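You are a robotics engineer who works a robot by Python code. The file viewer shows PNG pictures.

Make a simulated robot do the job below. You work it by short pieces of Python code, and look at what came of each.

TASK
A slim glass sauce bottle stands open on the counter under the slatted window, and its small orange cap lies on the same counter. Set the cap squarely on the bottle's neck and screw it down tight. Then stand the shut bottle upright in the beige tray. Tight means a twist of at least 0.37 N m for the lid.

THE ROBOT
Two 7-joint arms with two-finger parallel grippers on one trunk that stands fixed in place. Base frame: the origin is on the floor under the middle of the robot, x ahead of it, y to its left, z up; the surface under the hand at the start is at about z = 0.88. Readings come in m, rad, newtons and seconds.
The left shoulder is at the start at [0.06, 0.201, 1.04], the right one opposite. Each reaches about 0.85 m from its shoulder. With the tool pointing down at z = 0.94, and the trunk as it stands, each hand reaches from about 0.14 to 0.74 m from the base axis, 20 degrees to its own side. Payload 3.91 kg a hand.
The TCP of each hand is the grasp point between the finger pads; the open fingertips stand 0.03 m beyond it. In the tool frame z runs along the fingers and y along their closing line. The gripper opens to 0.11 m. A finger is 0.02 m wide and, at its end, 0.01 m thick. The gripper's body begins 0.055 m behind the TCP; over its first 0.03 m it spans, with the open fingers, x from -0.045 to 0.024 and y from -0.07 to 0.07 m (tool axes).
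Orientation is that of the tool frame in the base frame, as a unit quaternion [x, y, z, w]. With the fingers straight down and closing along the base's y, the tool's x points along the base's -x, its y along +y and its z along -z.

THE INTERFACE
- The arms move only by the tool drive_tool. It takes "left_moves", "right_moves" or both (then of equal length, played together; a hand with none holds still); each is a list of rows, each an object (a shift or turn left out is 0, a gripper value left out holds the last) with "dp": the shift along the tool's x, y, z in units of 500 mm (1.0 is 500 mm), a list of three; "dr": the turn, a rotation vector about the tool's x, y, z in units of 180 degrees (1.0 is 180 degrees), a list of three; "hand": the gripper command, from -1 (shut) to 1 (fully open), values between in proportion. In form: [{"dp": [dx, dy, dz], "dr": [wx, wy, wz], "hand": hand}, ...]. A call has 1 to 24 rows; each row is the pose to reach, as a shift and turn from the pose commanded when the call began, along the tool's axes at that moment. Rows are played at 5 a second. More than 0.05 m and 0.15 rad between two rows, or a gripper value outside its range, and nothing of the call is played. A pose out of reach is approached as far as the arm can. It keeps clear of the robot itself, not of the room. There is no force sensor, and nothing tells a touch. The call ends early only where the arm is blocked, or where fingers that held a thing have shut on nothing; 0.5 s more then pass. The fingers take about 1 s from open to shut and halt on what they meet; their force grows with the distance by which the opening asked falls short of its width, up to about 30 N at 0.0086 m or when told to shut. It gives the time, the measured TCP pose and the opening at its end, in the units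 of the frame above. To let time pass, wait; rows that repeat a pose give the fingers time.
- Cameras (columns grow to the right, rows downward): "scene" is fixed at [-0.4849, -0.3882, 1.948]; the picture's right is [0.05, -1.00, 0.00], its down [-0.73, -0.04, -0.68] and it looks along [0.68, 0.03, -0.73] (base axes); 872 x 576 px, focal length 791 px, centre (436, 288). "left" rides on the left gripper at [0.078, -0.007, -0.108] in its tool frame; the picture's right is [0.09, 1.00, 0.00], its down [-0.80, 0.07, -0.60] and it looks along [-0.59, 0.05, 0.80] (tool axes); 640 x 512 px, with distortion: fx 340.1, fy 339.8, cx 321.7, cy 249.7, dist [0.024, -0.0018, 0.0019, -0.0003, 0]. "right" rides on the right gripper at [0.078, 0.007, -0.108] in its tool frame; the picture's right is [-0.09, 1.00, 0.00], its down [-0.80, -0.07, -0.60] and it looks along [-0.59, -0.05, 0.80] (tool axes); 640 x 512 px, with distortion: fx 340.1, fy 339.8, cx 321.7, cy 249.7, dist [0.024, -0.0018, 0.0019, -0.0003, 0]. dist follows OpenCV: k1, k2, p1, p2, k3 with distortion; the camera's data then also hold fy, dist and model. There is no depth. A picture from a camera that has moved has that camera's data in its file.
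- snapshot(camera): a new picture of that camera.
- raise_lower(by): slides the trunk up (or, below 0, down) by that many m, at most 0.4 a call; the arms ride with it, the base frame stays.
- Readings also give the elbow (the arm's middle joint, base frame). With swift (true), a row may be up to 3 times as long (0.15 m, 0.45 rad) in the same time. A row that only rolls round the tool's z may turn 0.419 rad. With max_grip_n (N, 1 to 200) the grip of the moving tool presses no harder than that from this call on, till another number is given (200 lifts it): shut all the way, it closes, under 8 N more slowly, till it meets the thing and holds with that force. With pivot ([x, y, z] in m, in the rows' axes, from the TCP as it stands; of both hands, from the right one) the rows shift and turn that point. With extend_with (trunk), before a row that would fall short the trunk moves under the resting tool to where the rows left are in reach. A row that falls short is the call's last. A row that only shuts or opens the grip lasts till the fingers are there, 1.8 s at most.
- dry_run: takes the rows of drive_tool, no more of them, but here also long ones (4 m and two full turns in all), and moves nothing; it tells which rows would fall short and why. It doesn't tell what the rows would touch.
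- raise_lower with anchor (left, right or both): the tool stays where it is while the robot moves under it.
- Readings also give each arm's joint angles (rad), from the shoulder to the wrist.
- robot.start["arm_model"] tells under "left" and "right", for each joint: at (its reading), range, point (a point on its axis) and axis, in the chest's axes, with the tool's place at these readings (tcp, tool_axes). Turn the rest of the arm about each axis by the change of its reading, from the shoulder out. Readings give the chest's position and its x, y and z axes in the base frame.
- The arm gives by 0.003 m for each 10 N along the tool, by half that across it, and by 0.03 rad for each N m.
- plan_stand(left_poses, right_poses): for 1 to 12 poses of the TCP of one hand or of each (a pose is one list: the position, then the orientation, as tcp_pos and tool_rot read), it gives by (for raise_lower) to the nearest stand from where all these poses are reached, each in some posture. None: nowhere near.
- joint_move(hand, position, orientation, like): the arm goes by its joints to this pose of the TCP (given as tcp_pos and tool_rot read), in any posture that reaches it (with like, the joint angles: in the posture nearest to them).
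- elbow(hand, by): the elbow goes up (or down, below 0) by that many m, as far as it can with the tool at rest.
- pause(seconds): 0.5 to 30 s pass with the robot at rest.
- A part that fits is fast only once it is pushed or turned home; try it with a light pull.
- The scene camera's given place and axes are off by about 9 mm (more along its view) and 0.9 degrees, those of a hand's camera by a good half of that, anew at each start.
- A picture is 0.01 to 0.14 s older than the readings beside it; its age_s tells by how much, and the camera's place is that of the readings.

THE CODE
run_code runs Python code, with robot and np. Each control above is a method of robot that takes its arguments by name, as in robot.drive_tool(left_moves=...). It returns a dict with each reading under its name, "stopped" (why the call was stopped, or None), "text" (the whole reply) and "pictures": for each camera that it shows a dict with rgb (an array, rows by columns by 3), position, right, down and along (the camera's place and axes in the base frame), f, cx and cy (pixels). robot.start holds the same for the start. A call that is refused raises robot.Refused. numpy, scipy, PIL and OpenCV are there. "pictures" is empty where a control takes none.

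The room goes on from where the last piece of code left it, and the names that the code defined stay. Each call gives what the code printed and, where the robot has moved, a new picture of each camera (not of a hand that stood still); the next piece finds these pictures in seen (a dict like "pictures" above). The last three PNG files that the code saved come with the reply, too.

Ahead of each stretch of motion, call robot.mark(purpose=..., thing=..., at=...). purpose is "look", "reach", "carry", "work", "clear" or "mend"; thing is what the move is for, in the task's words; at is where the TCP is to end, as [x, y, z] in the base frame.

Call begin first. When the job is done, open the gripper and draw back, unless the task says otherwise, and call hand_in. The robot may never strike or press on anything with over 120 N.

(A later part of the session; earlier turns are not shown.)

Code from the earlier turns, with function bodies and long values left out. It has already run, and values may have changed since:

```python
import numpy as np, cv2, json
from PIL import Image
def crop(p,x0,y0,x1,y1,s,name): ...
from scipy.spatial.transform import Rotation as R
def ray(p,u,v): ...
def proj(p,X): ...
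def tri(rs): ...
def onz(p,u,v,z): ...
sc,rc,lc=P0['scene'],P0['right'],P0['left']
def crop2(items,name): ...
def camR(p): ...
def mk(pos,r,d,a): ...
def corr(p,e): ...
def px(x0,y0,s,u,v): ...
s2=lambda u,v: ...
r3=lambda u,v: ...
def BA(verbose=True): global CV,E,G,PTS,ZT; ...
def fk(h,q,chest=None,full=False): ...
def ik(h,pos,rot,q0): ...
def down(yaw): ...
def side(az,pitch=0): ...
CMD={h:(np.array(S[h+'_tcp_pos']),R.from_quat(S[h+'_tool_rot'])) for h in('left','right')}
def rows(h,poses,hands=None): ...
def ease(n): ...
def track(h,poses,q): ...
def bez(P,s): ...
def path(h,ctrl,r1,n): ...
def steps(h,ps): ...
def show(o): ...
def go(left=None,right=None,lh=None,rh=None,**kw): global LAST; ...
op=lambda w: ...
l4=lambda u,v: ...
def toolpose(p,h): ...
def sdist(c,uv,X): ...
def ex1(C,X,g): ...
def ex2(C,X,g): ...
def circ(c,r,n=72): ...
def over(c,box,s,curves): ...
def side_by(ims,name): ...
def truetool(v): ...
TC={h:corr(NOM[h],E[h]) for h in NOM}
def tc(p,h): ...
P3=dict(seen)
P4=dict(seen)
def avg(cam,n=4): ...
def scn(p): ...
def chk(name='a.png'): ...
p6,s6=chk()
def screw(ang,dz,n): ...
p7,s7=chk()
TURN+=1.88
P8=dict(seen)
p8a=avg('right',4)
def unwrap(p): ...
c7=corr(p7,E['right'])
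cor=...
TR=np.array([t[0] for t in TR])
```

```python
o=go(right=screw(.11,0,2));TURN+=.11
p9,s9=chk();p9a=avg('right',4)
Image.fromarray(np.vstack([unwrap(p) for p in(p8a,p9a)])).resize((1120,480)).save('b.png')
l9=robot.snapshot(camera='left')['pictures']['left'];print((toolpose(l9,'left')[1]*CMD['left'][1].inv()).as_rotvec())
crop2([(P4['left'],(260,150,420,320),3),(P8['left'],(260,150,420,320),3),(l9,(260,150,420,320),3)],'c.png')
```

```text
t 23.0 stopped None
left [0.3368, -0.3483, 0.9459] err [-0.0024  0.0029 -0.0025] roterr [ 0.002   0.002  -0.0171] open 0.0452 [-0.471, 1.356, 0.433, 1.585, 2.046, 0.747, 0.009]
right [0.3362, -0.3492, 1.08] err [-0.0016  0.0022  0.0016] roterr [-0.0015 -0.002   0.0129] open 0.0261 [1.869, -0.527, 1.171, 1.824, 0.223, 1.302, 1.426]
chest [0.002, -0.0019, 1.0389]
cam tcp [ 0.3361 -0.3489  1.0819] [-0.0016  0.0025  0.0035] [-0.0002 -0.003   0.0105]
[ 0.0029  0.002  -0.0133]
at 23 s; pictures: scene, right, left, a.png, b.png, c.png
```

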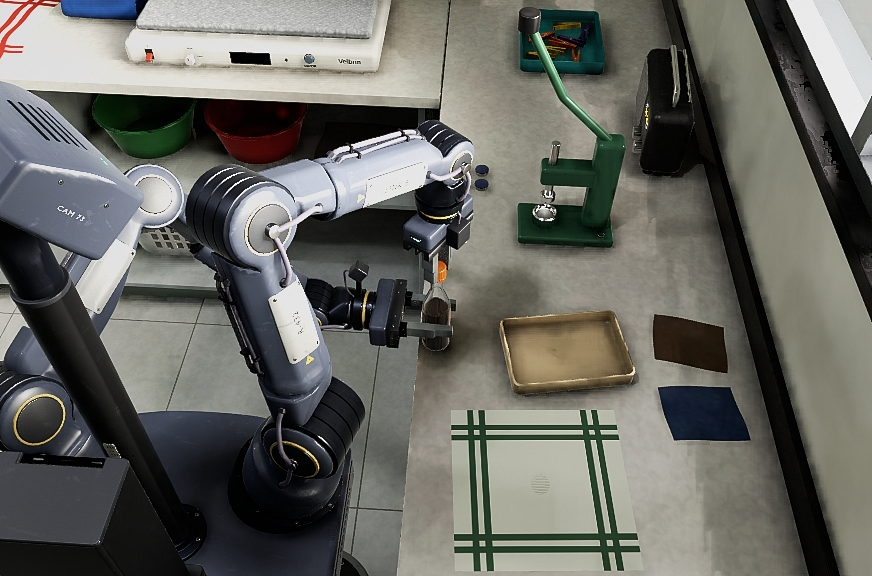

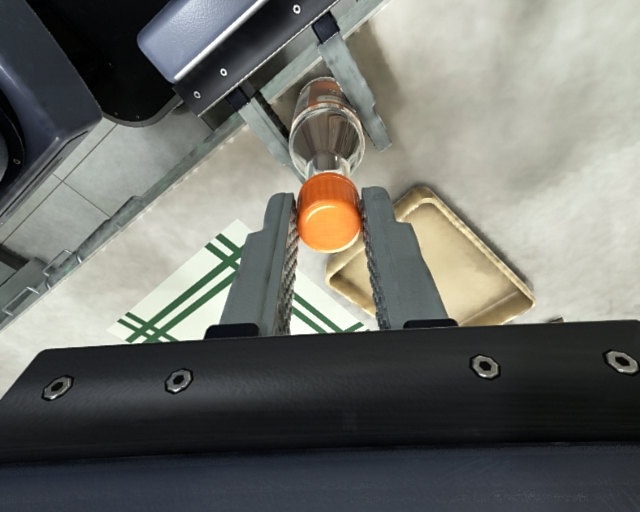

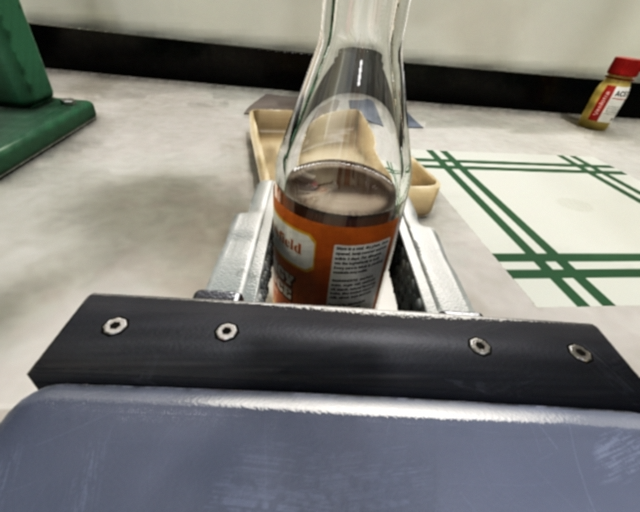

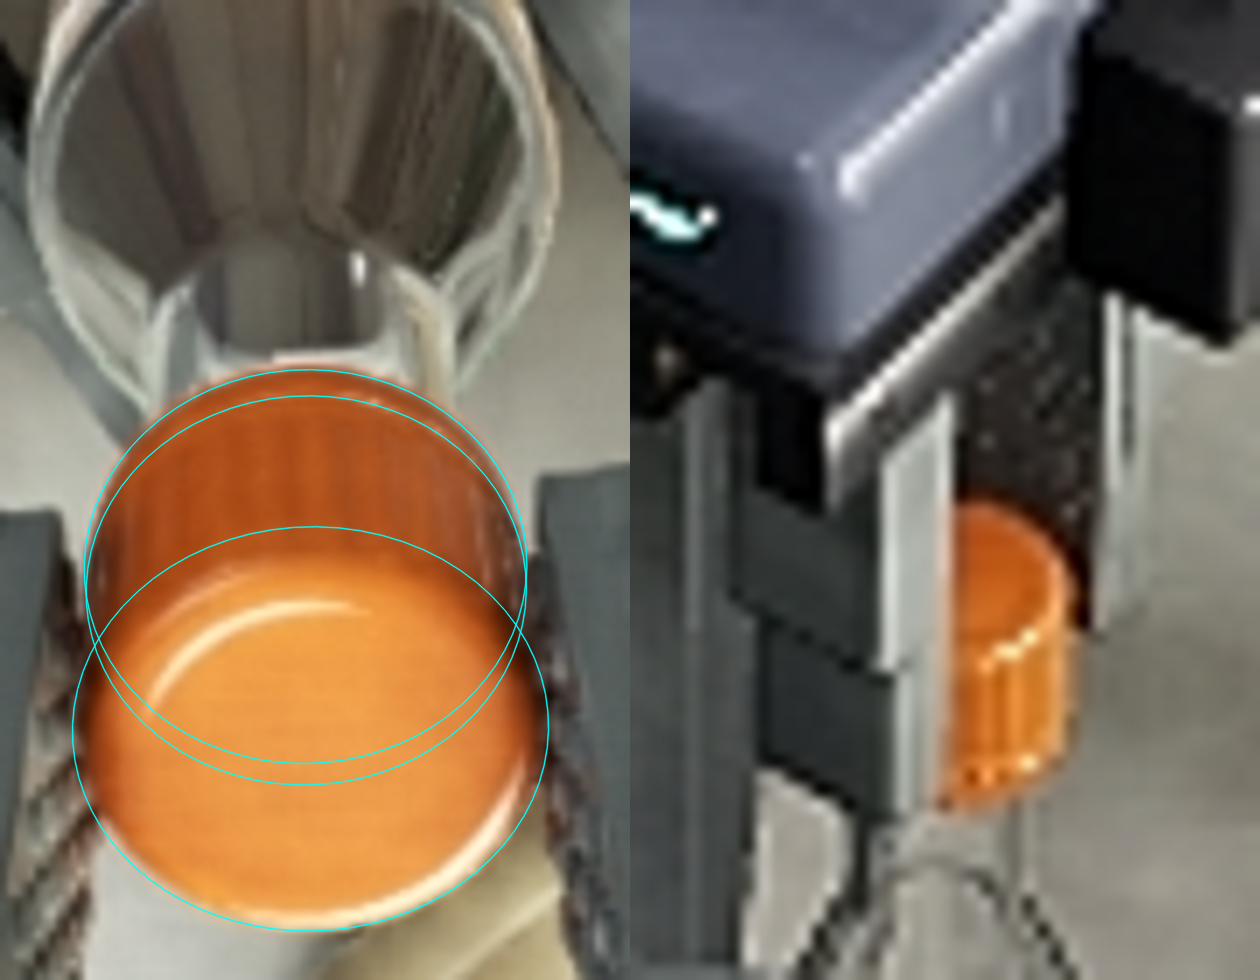

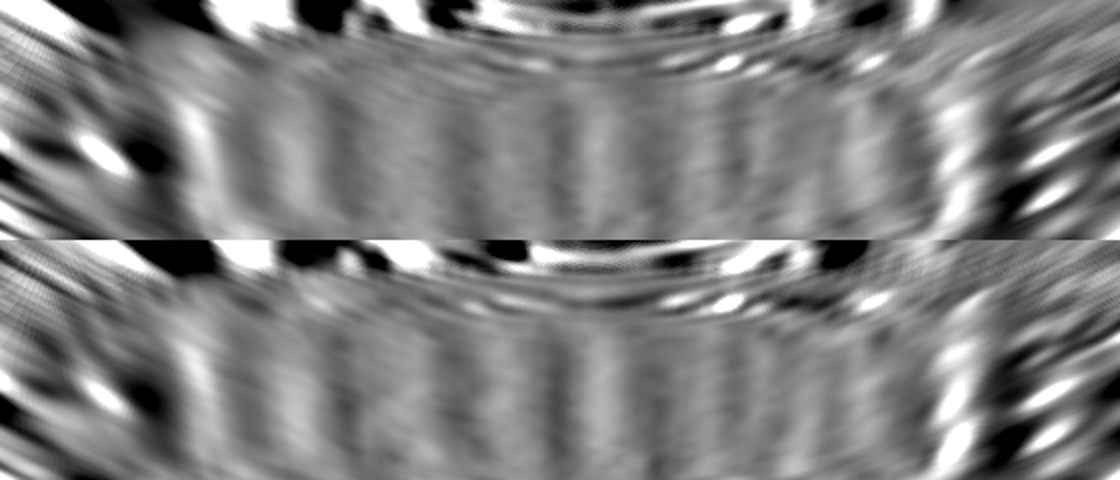

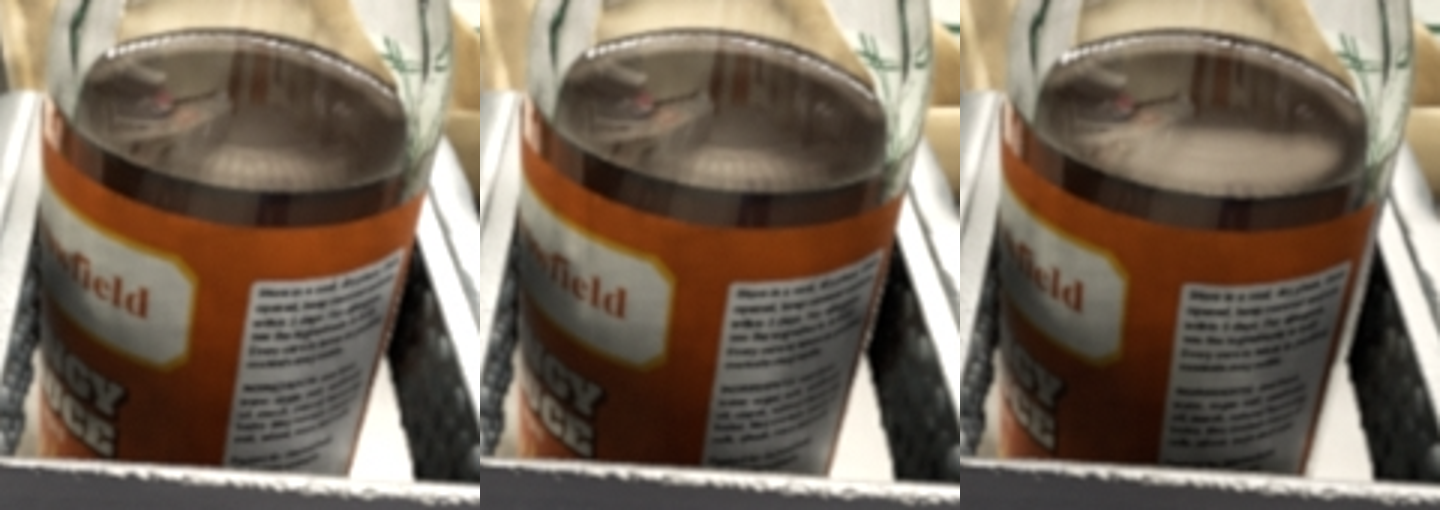

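```python
# label shift -> turn of the bottle in the left hand
def unw_l(p):
    a=np.radians(np.linspace(-55,55,440));x=np.linspace(.02,0.0,80);A,X=np.meshgrid(a,x)
    Q=np.stack([X,.0005+.023*np.sin(A),-.023*np.cos(A)],-1).reshape(-1,3);uv=proj(TC['left'],Q).reshape(80,440,2).astype(np.float32)
    return cv2.remap(np.asarray(p['rgb'],np.float32)[...,2],uv[...,0],uv[...,1],cv2.INTER_CUBIC)
def shift(a,b):
    m=cv2.matchTemplate(unw_l(b),unw_l(a)[:,80:360],cv2.TM_CCOEFF_NORMED)[0];return (m.argmax()-80)/4,m.max()
print('bottle turn deg',shift(P4['left'],P8['left']),shift(P8['left'],l9),'hand turn rel',np.degrees(.11+.017+.004))
ctr=TR.mean(0);V=[CV['r0'],corr(p7,E['right']),corr(P4['right'],E['right']),corr(p6,E['right'])]
def patch(c,z,cx,cy,hx,hy):
    X,Y=np.meshgrid(np.arange(-hx,hx,.001)+cx,np.arange(-hy,hy,.001)+cy);uv=proj(c,np.stack([X,Y,X*0+z],-1).reshape(-1,3)).reshape(*X.shape,2).astype(np.float32)
    g=np.log(cv2.remap(np.asarray(c['rgb'],np.float32).mean(2),uv[...,0],uv[...,1],cv2.INTER_LINEAR,borderMode=cv2.BORDER_REPLICATE)+1)
    return (cv2.GaussianBlur(g,(0,0),1)-cv2.GaussianBlur(g,(0,0),6)).ravel()
for i,j in((0,1),(0,2),(1,2),(1,3)):
    zs=np.arange(.872,.9,.001);sc_=[np.corrcoef(patch(V[i],z,.31,-.535,.035,.035),patch(V[j],z,.31,-.535,.035,.035))[0,1] for z in zs]
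    print(i,j,zs[np.argmax(sc_)].round(3),np.max(sc_).round(2))
c0,r0=CMD['right'];tg=np.array([ctr[0],ctr[1]+.003,c0[2]+.016])
pr=path('right',[c0+[0,0,.085],(c0+tg)/2+[0,0,.075],tg+[0,0,.06],tg],r0,18)
for p,r in pr:print(p,round(p[2]-c0[2]-.002+ZT,3))
print(robot.dry_run(right_moves=rows('right',pr))['text'])
```

```text
bottle turn deg (np.float64(-0.5), np.float32(0.98313326)) (np.float64(-6.75), np.float32(0.9154913)) hand turn rel 7.505747116213785
0 1 0.872 0.53
0 2 0.872 0.28
1 2 0.872 0.46
1 3 0.872 0.46
[ 0.3377 -0.3521  1.0888] 0.889
[ 0.3375 -0.3546  1.1005] 0.901
[ 0.337  -0.3598  1.1123] 0.913
[ 0.3363 -0.3682  1.1234] 0.924
[ 0.3352 -0.3802  1.1331] 0.933
[ 0.3338 -0.3955  1.1408] 0.941
[ 0.3321 -0.4138  1.1464] 0.947
[ 0.3303 -0.4342  1.1497] 0.95
[ 0.3283 -0.4558  1.1508] 0.951
[ 0.3264 -0.4773  1.1496] 0.95
[ 0.3245 -0.4977  1.1465] 0.947
[ 0.3229 -0.516   1.1416] 0.942
[ 0.3215 -0.5314  1.1351] 0.935
[ 0.3204 -0.5433  1.1275] 0.928
[ 0.3196 -0.5518  1.119 ] 0.919
[ 0.3192 -0.557   1.1102] 0.91
[ 0.3189 -0.5595  1.1018] 0.902
[ 0.3189 -0.5601  1.0944] 0.895
every row is in reach
at 23 s; pictures: scene
```

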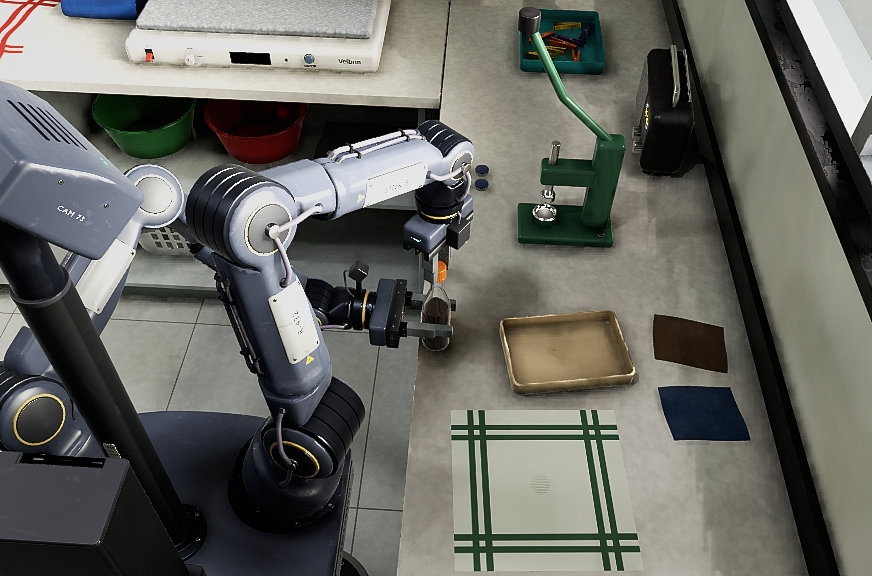

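```python
l0_,lr=CMD['left'];le=l0_+lr.apply([.01,0,-.11])
robot.mark(purpose='clear',thing='sauce bottle',at=le.tolist())
pl=[CMD['left']]+path('left',[le],lr,5)
o=go(left=pl,lh=[op(.075)]*6)
ZC=np.mean([1.0811,1.0826,1.08,1.0819])
if not o['stopped'] and o['left_opening']>.065 and .024<o['right_opening']<.028:
    robot.mark(purpose='carry',thing='shut sauce bottle',at=[float(tg[0]),float(tg[1]),1.085])
    o=go(right=pr)
    p10=robot.snapshot(camera='right')['pictures']['right'];s10=robot.snapshot(camera='scene')['pictures']['scene'];l10=robot.snapshot(camera='left')['pictures']['left']
    print(toolpose(p10,'right')[0])
    crop2([(s10,(485,230,655,410),4),(l10,(230,0,430,180),4)],'a.png')
```

```text
t 25.2 stopped None
left [0.3407, -0.2403, 0.957] err [-0.0023  0.001  -0.0014] roterr [ 0.002   0.002  -0.0051] open 0.075 [-0.267, 1.168, 0.386, 1.888, 1.951, 0.85, -0.017]
right [0.3363, -0.3496, 1.08] err [-0.0015  0.0018  0.0016] roterr [ 0.002  -0.0001 -0.0005] open 0.0261 [1.876, -0.527, 1.173, 1.822, 0.227, 1.304, 1.435]
chest [0.0019, -0.0014, 1.0389]
t 30.1 stopped None
left [0.3415, -0.2416, 0.9558] err [-0.0015 -0.0003 -0.0026] roterr [ 0.0031  0.0029 -0.0061] open 0.075 [-0.265, 1.169, 0.386, 1.888, 1.95, 0.852, -0.017]
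right [0.3187, -0.5614, 1.094] err [-0.0002 -0.0013 -0.0004] roterr [ 0.002  -0.0001 -0.0005] open 0.0261 [1.538, 0.208, 0.96, 1.33, -0.456, 1.487, 1.553]
chest [0.0027, -0.0018, 1.0402]
[ 0.3181 -0.5604  1.0959]
at 30 s; pictures: scene, right, left, a.png
```

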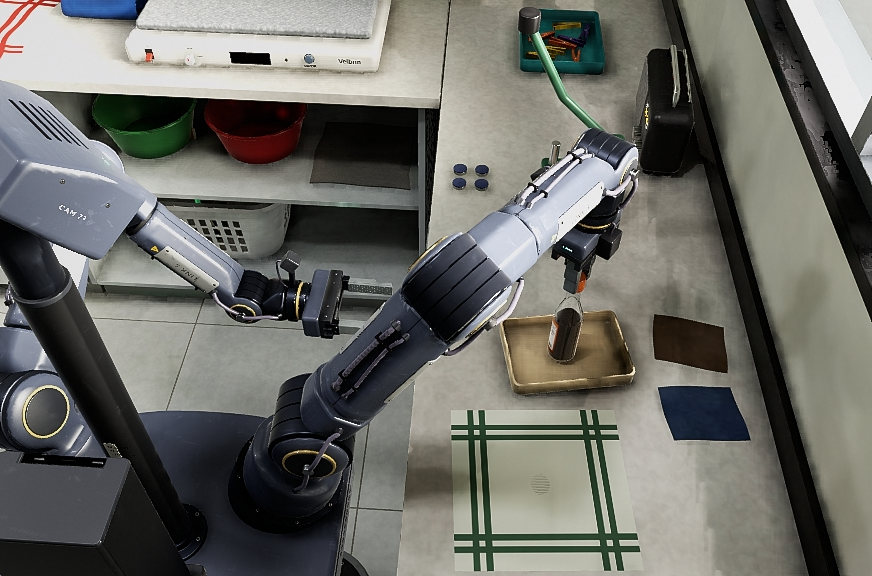

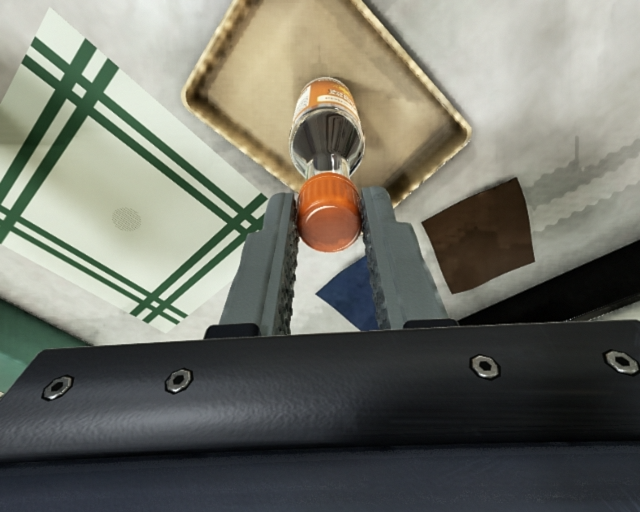

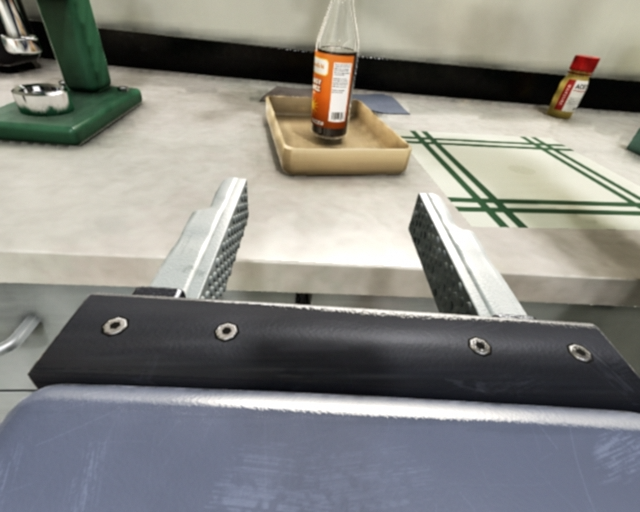

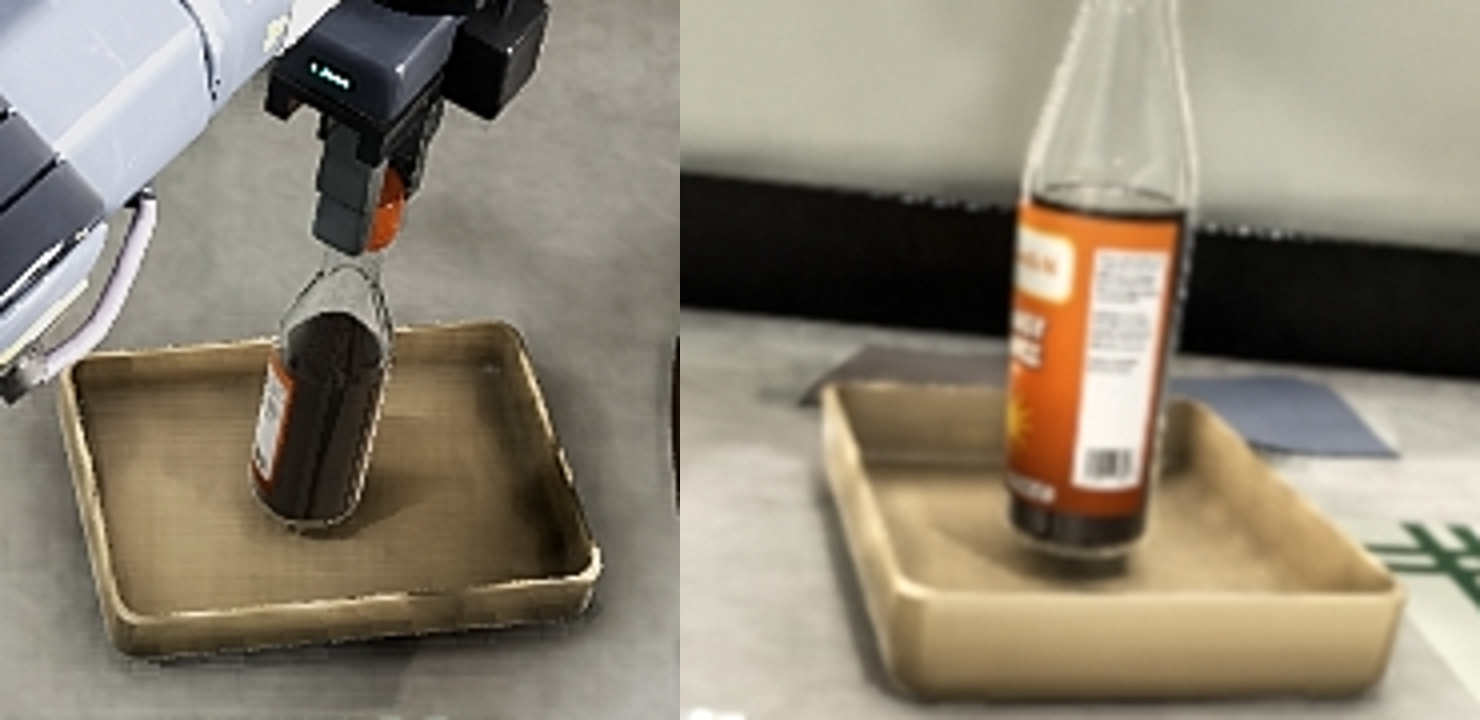

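```python
c0,r0=CMD['right']
o=go(right=[(c0-[0,0,z],r0) for z in(.004,.008,.0108,.0128)])
p11=robot.snapshot(camera='right')['pictures']['right'];s11=robot.snapshot(camera='scene')['pictures']['scene'];l11=robot.snapshot(camera='left')['pictures']['left']
print(toolpose(p11,'right')[0]-CMD['right'][0])
def up(p,b):return cv2.resize(np.asarray(p['rgb'],np.float32)[b[1]:b[3],b[0]:b[2]],None,fx=8,fy=8,interpolation=cv2.INTER_CUBIC)
def drop(a,b):
    m=cv2.matchTemplate(up(b,(306,50,358,140)),up(a,(316,62,348,122)),cv2.TM_CCOEFF_NORMED);y,x=np.unravel_index(m.argmax(),m.shape)
    k=np.diff(proj(corr(a,E['left']),[[.319,-.537,.935],[.319,-.537,.934]]),axis=0)[0];return (x/8-10),(y/8-12)/k[1],m.max()
print('sunk mm',drop(l10,l11))
crop2([(s11,(485,230,655,410),4),(l11,(230,0,430,180),4)],'a.png')
```

```text
t 31.2 stopped None
left [0.3412, -0.2413, 0.9561] err [-0.0018  0.     -0.0023] roterr [ 0.0041  0.0039 -0.0051] open 0.075 [-0.265, 1.171, 0.386, 1.888, 1.95, 0.852, -0.017]
right [0.3185, -0.5615, 1.0853] err [-0.0004 -0.0014  0.0037] roterr [-0.0007  0.0007 -0.0005] open 0.0261 [1.532, 0.216, 0.951, 1.351, -0.464, 1.461, 1.56]
chest [0.0023, -0.0014, 1.0404]
[-0.0011 -0.0001  0.0052]
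sunk mm (np.float64(-0.5), np.float64(9.619946879418466), np.float32(0.97789055))
at 31 s; pictures: scene, right, a.png
```

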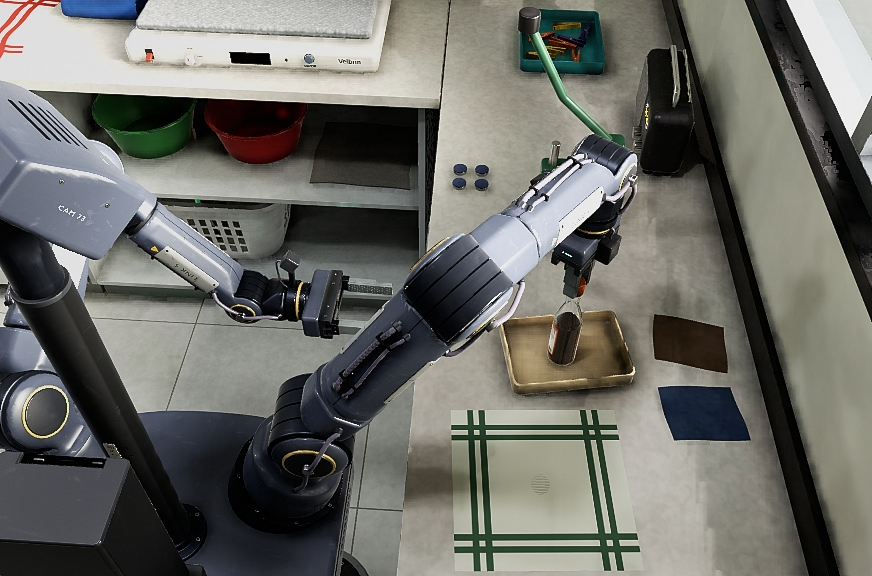

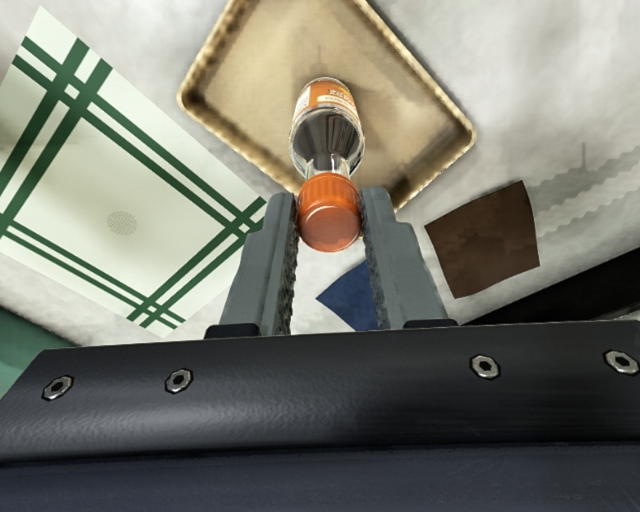

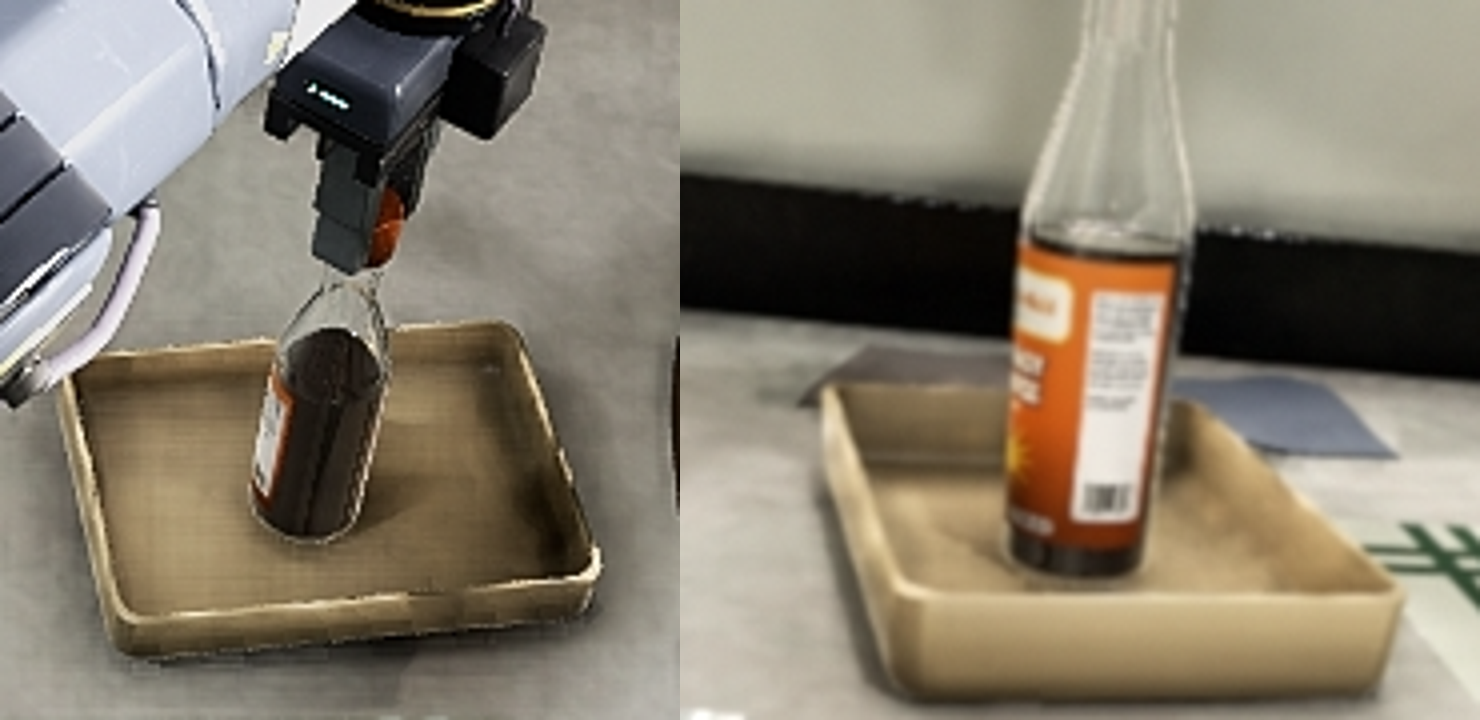

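```python
c0,r0=CMD['right'];e=c0+[0,.04,.13]
robot.mark(purpose='clear',thing='shut sauce bottle',at=e.tolist())
pr=[CMD['right']]+path('right',[c0+[0,0,.09],e],r0,7)
o=go(right=pr,rh=[op(.065)]+[op(.065+.045*s) for s in ease(7).clip(0,1)])
p12=avg('right',2);s12=avg('scene',2);l12=avg('left',2)
print('moved',drop(l11,l12))
crop2([(s12,(535,265,605,375),7),(p12,(280,20,400,150),6)],'a.png')
d=np.abs(s12['rgb']-sc['rgb'].astype(float)).mean(2);Image.fromarray(np.clip(d*4,0,255).astype(np.uint8)).save('b.png')
```

```text
t 33.6 stopped None
left [0.3414, -0.2416, 0.9558] err [-0.0016 -0.0003 -0.0026] roterr [ 0.0031  0.0029 -0.0021] open 0.075 [-0.267, 1.169, 0.386, 1.888, 1.95, 0.85, -0.017]
right [0.316, -0.5207, 1.2131] err [-0.0029 -0.0006  0.0015] roterr [ 0.0012 -0.0028  0.0022] open 0.1095 [1.463, 0.101, 1.012, 1.087, -0.407, 1.815, 1.569]
chest [0.0018, -0.0009, 1.0385]
moved (np.float64(0.25), np.float64(0.0), np.float32(0.9964574))
at 34 s; pictures: scene, right, a.png, b.png
```

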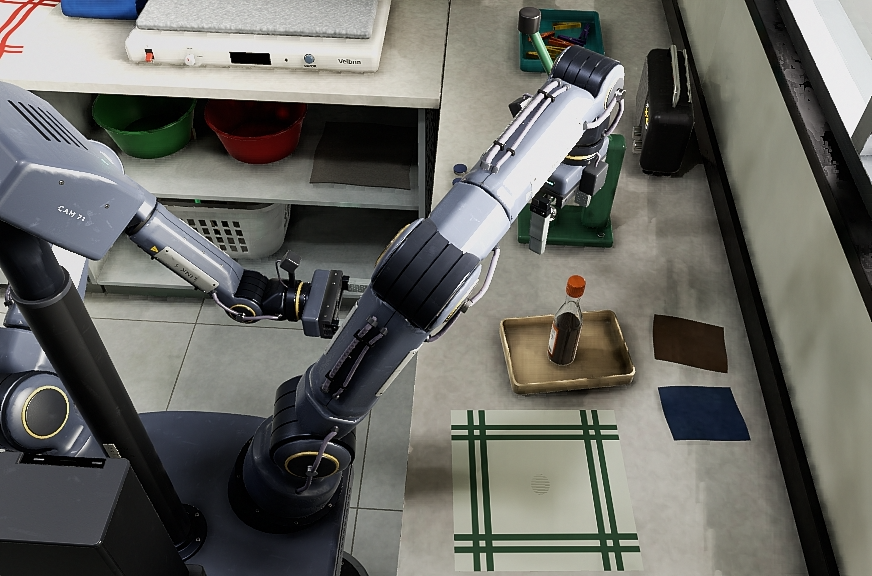

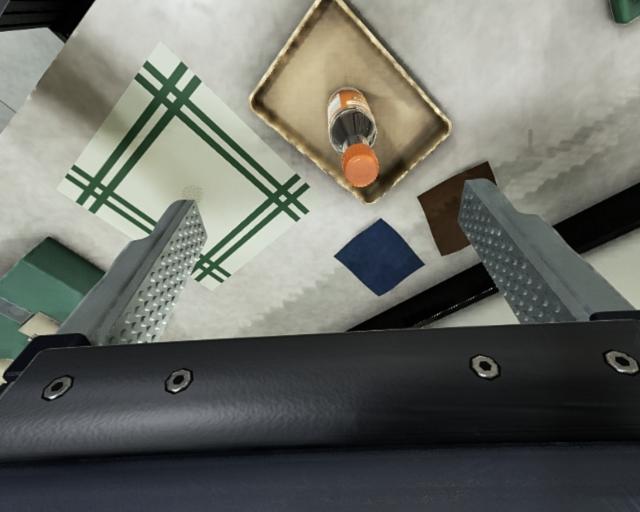

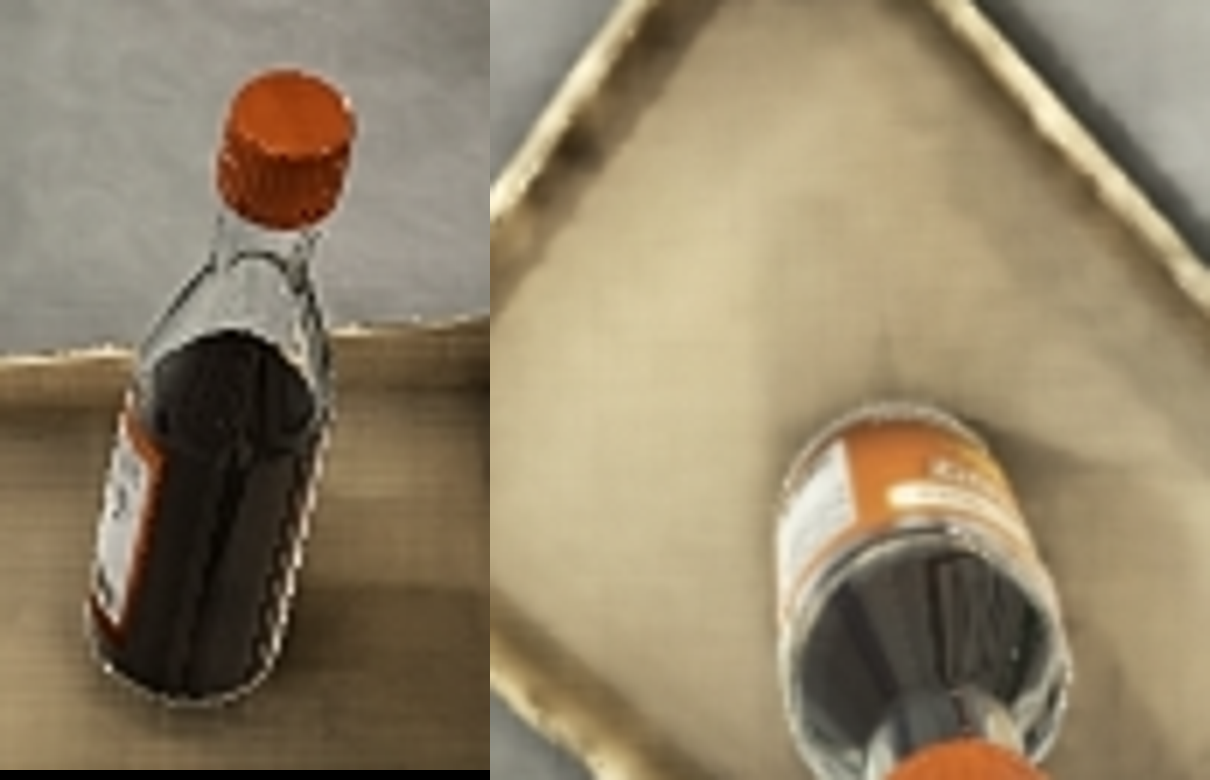

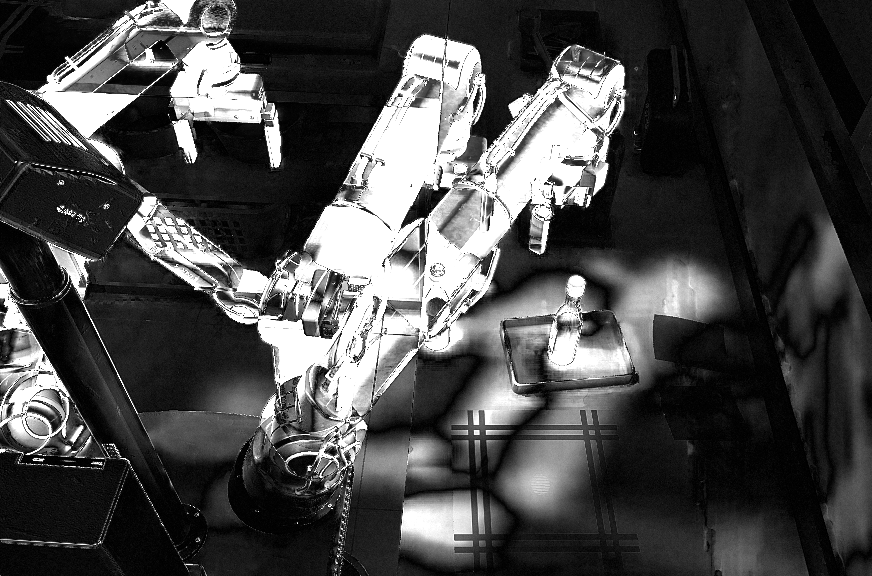

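Request:
hand_in()

```text
Handed in.
```

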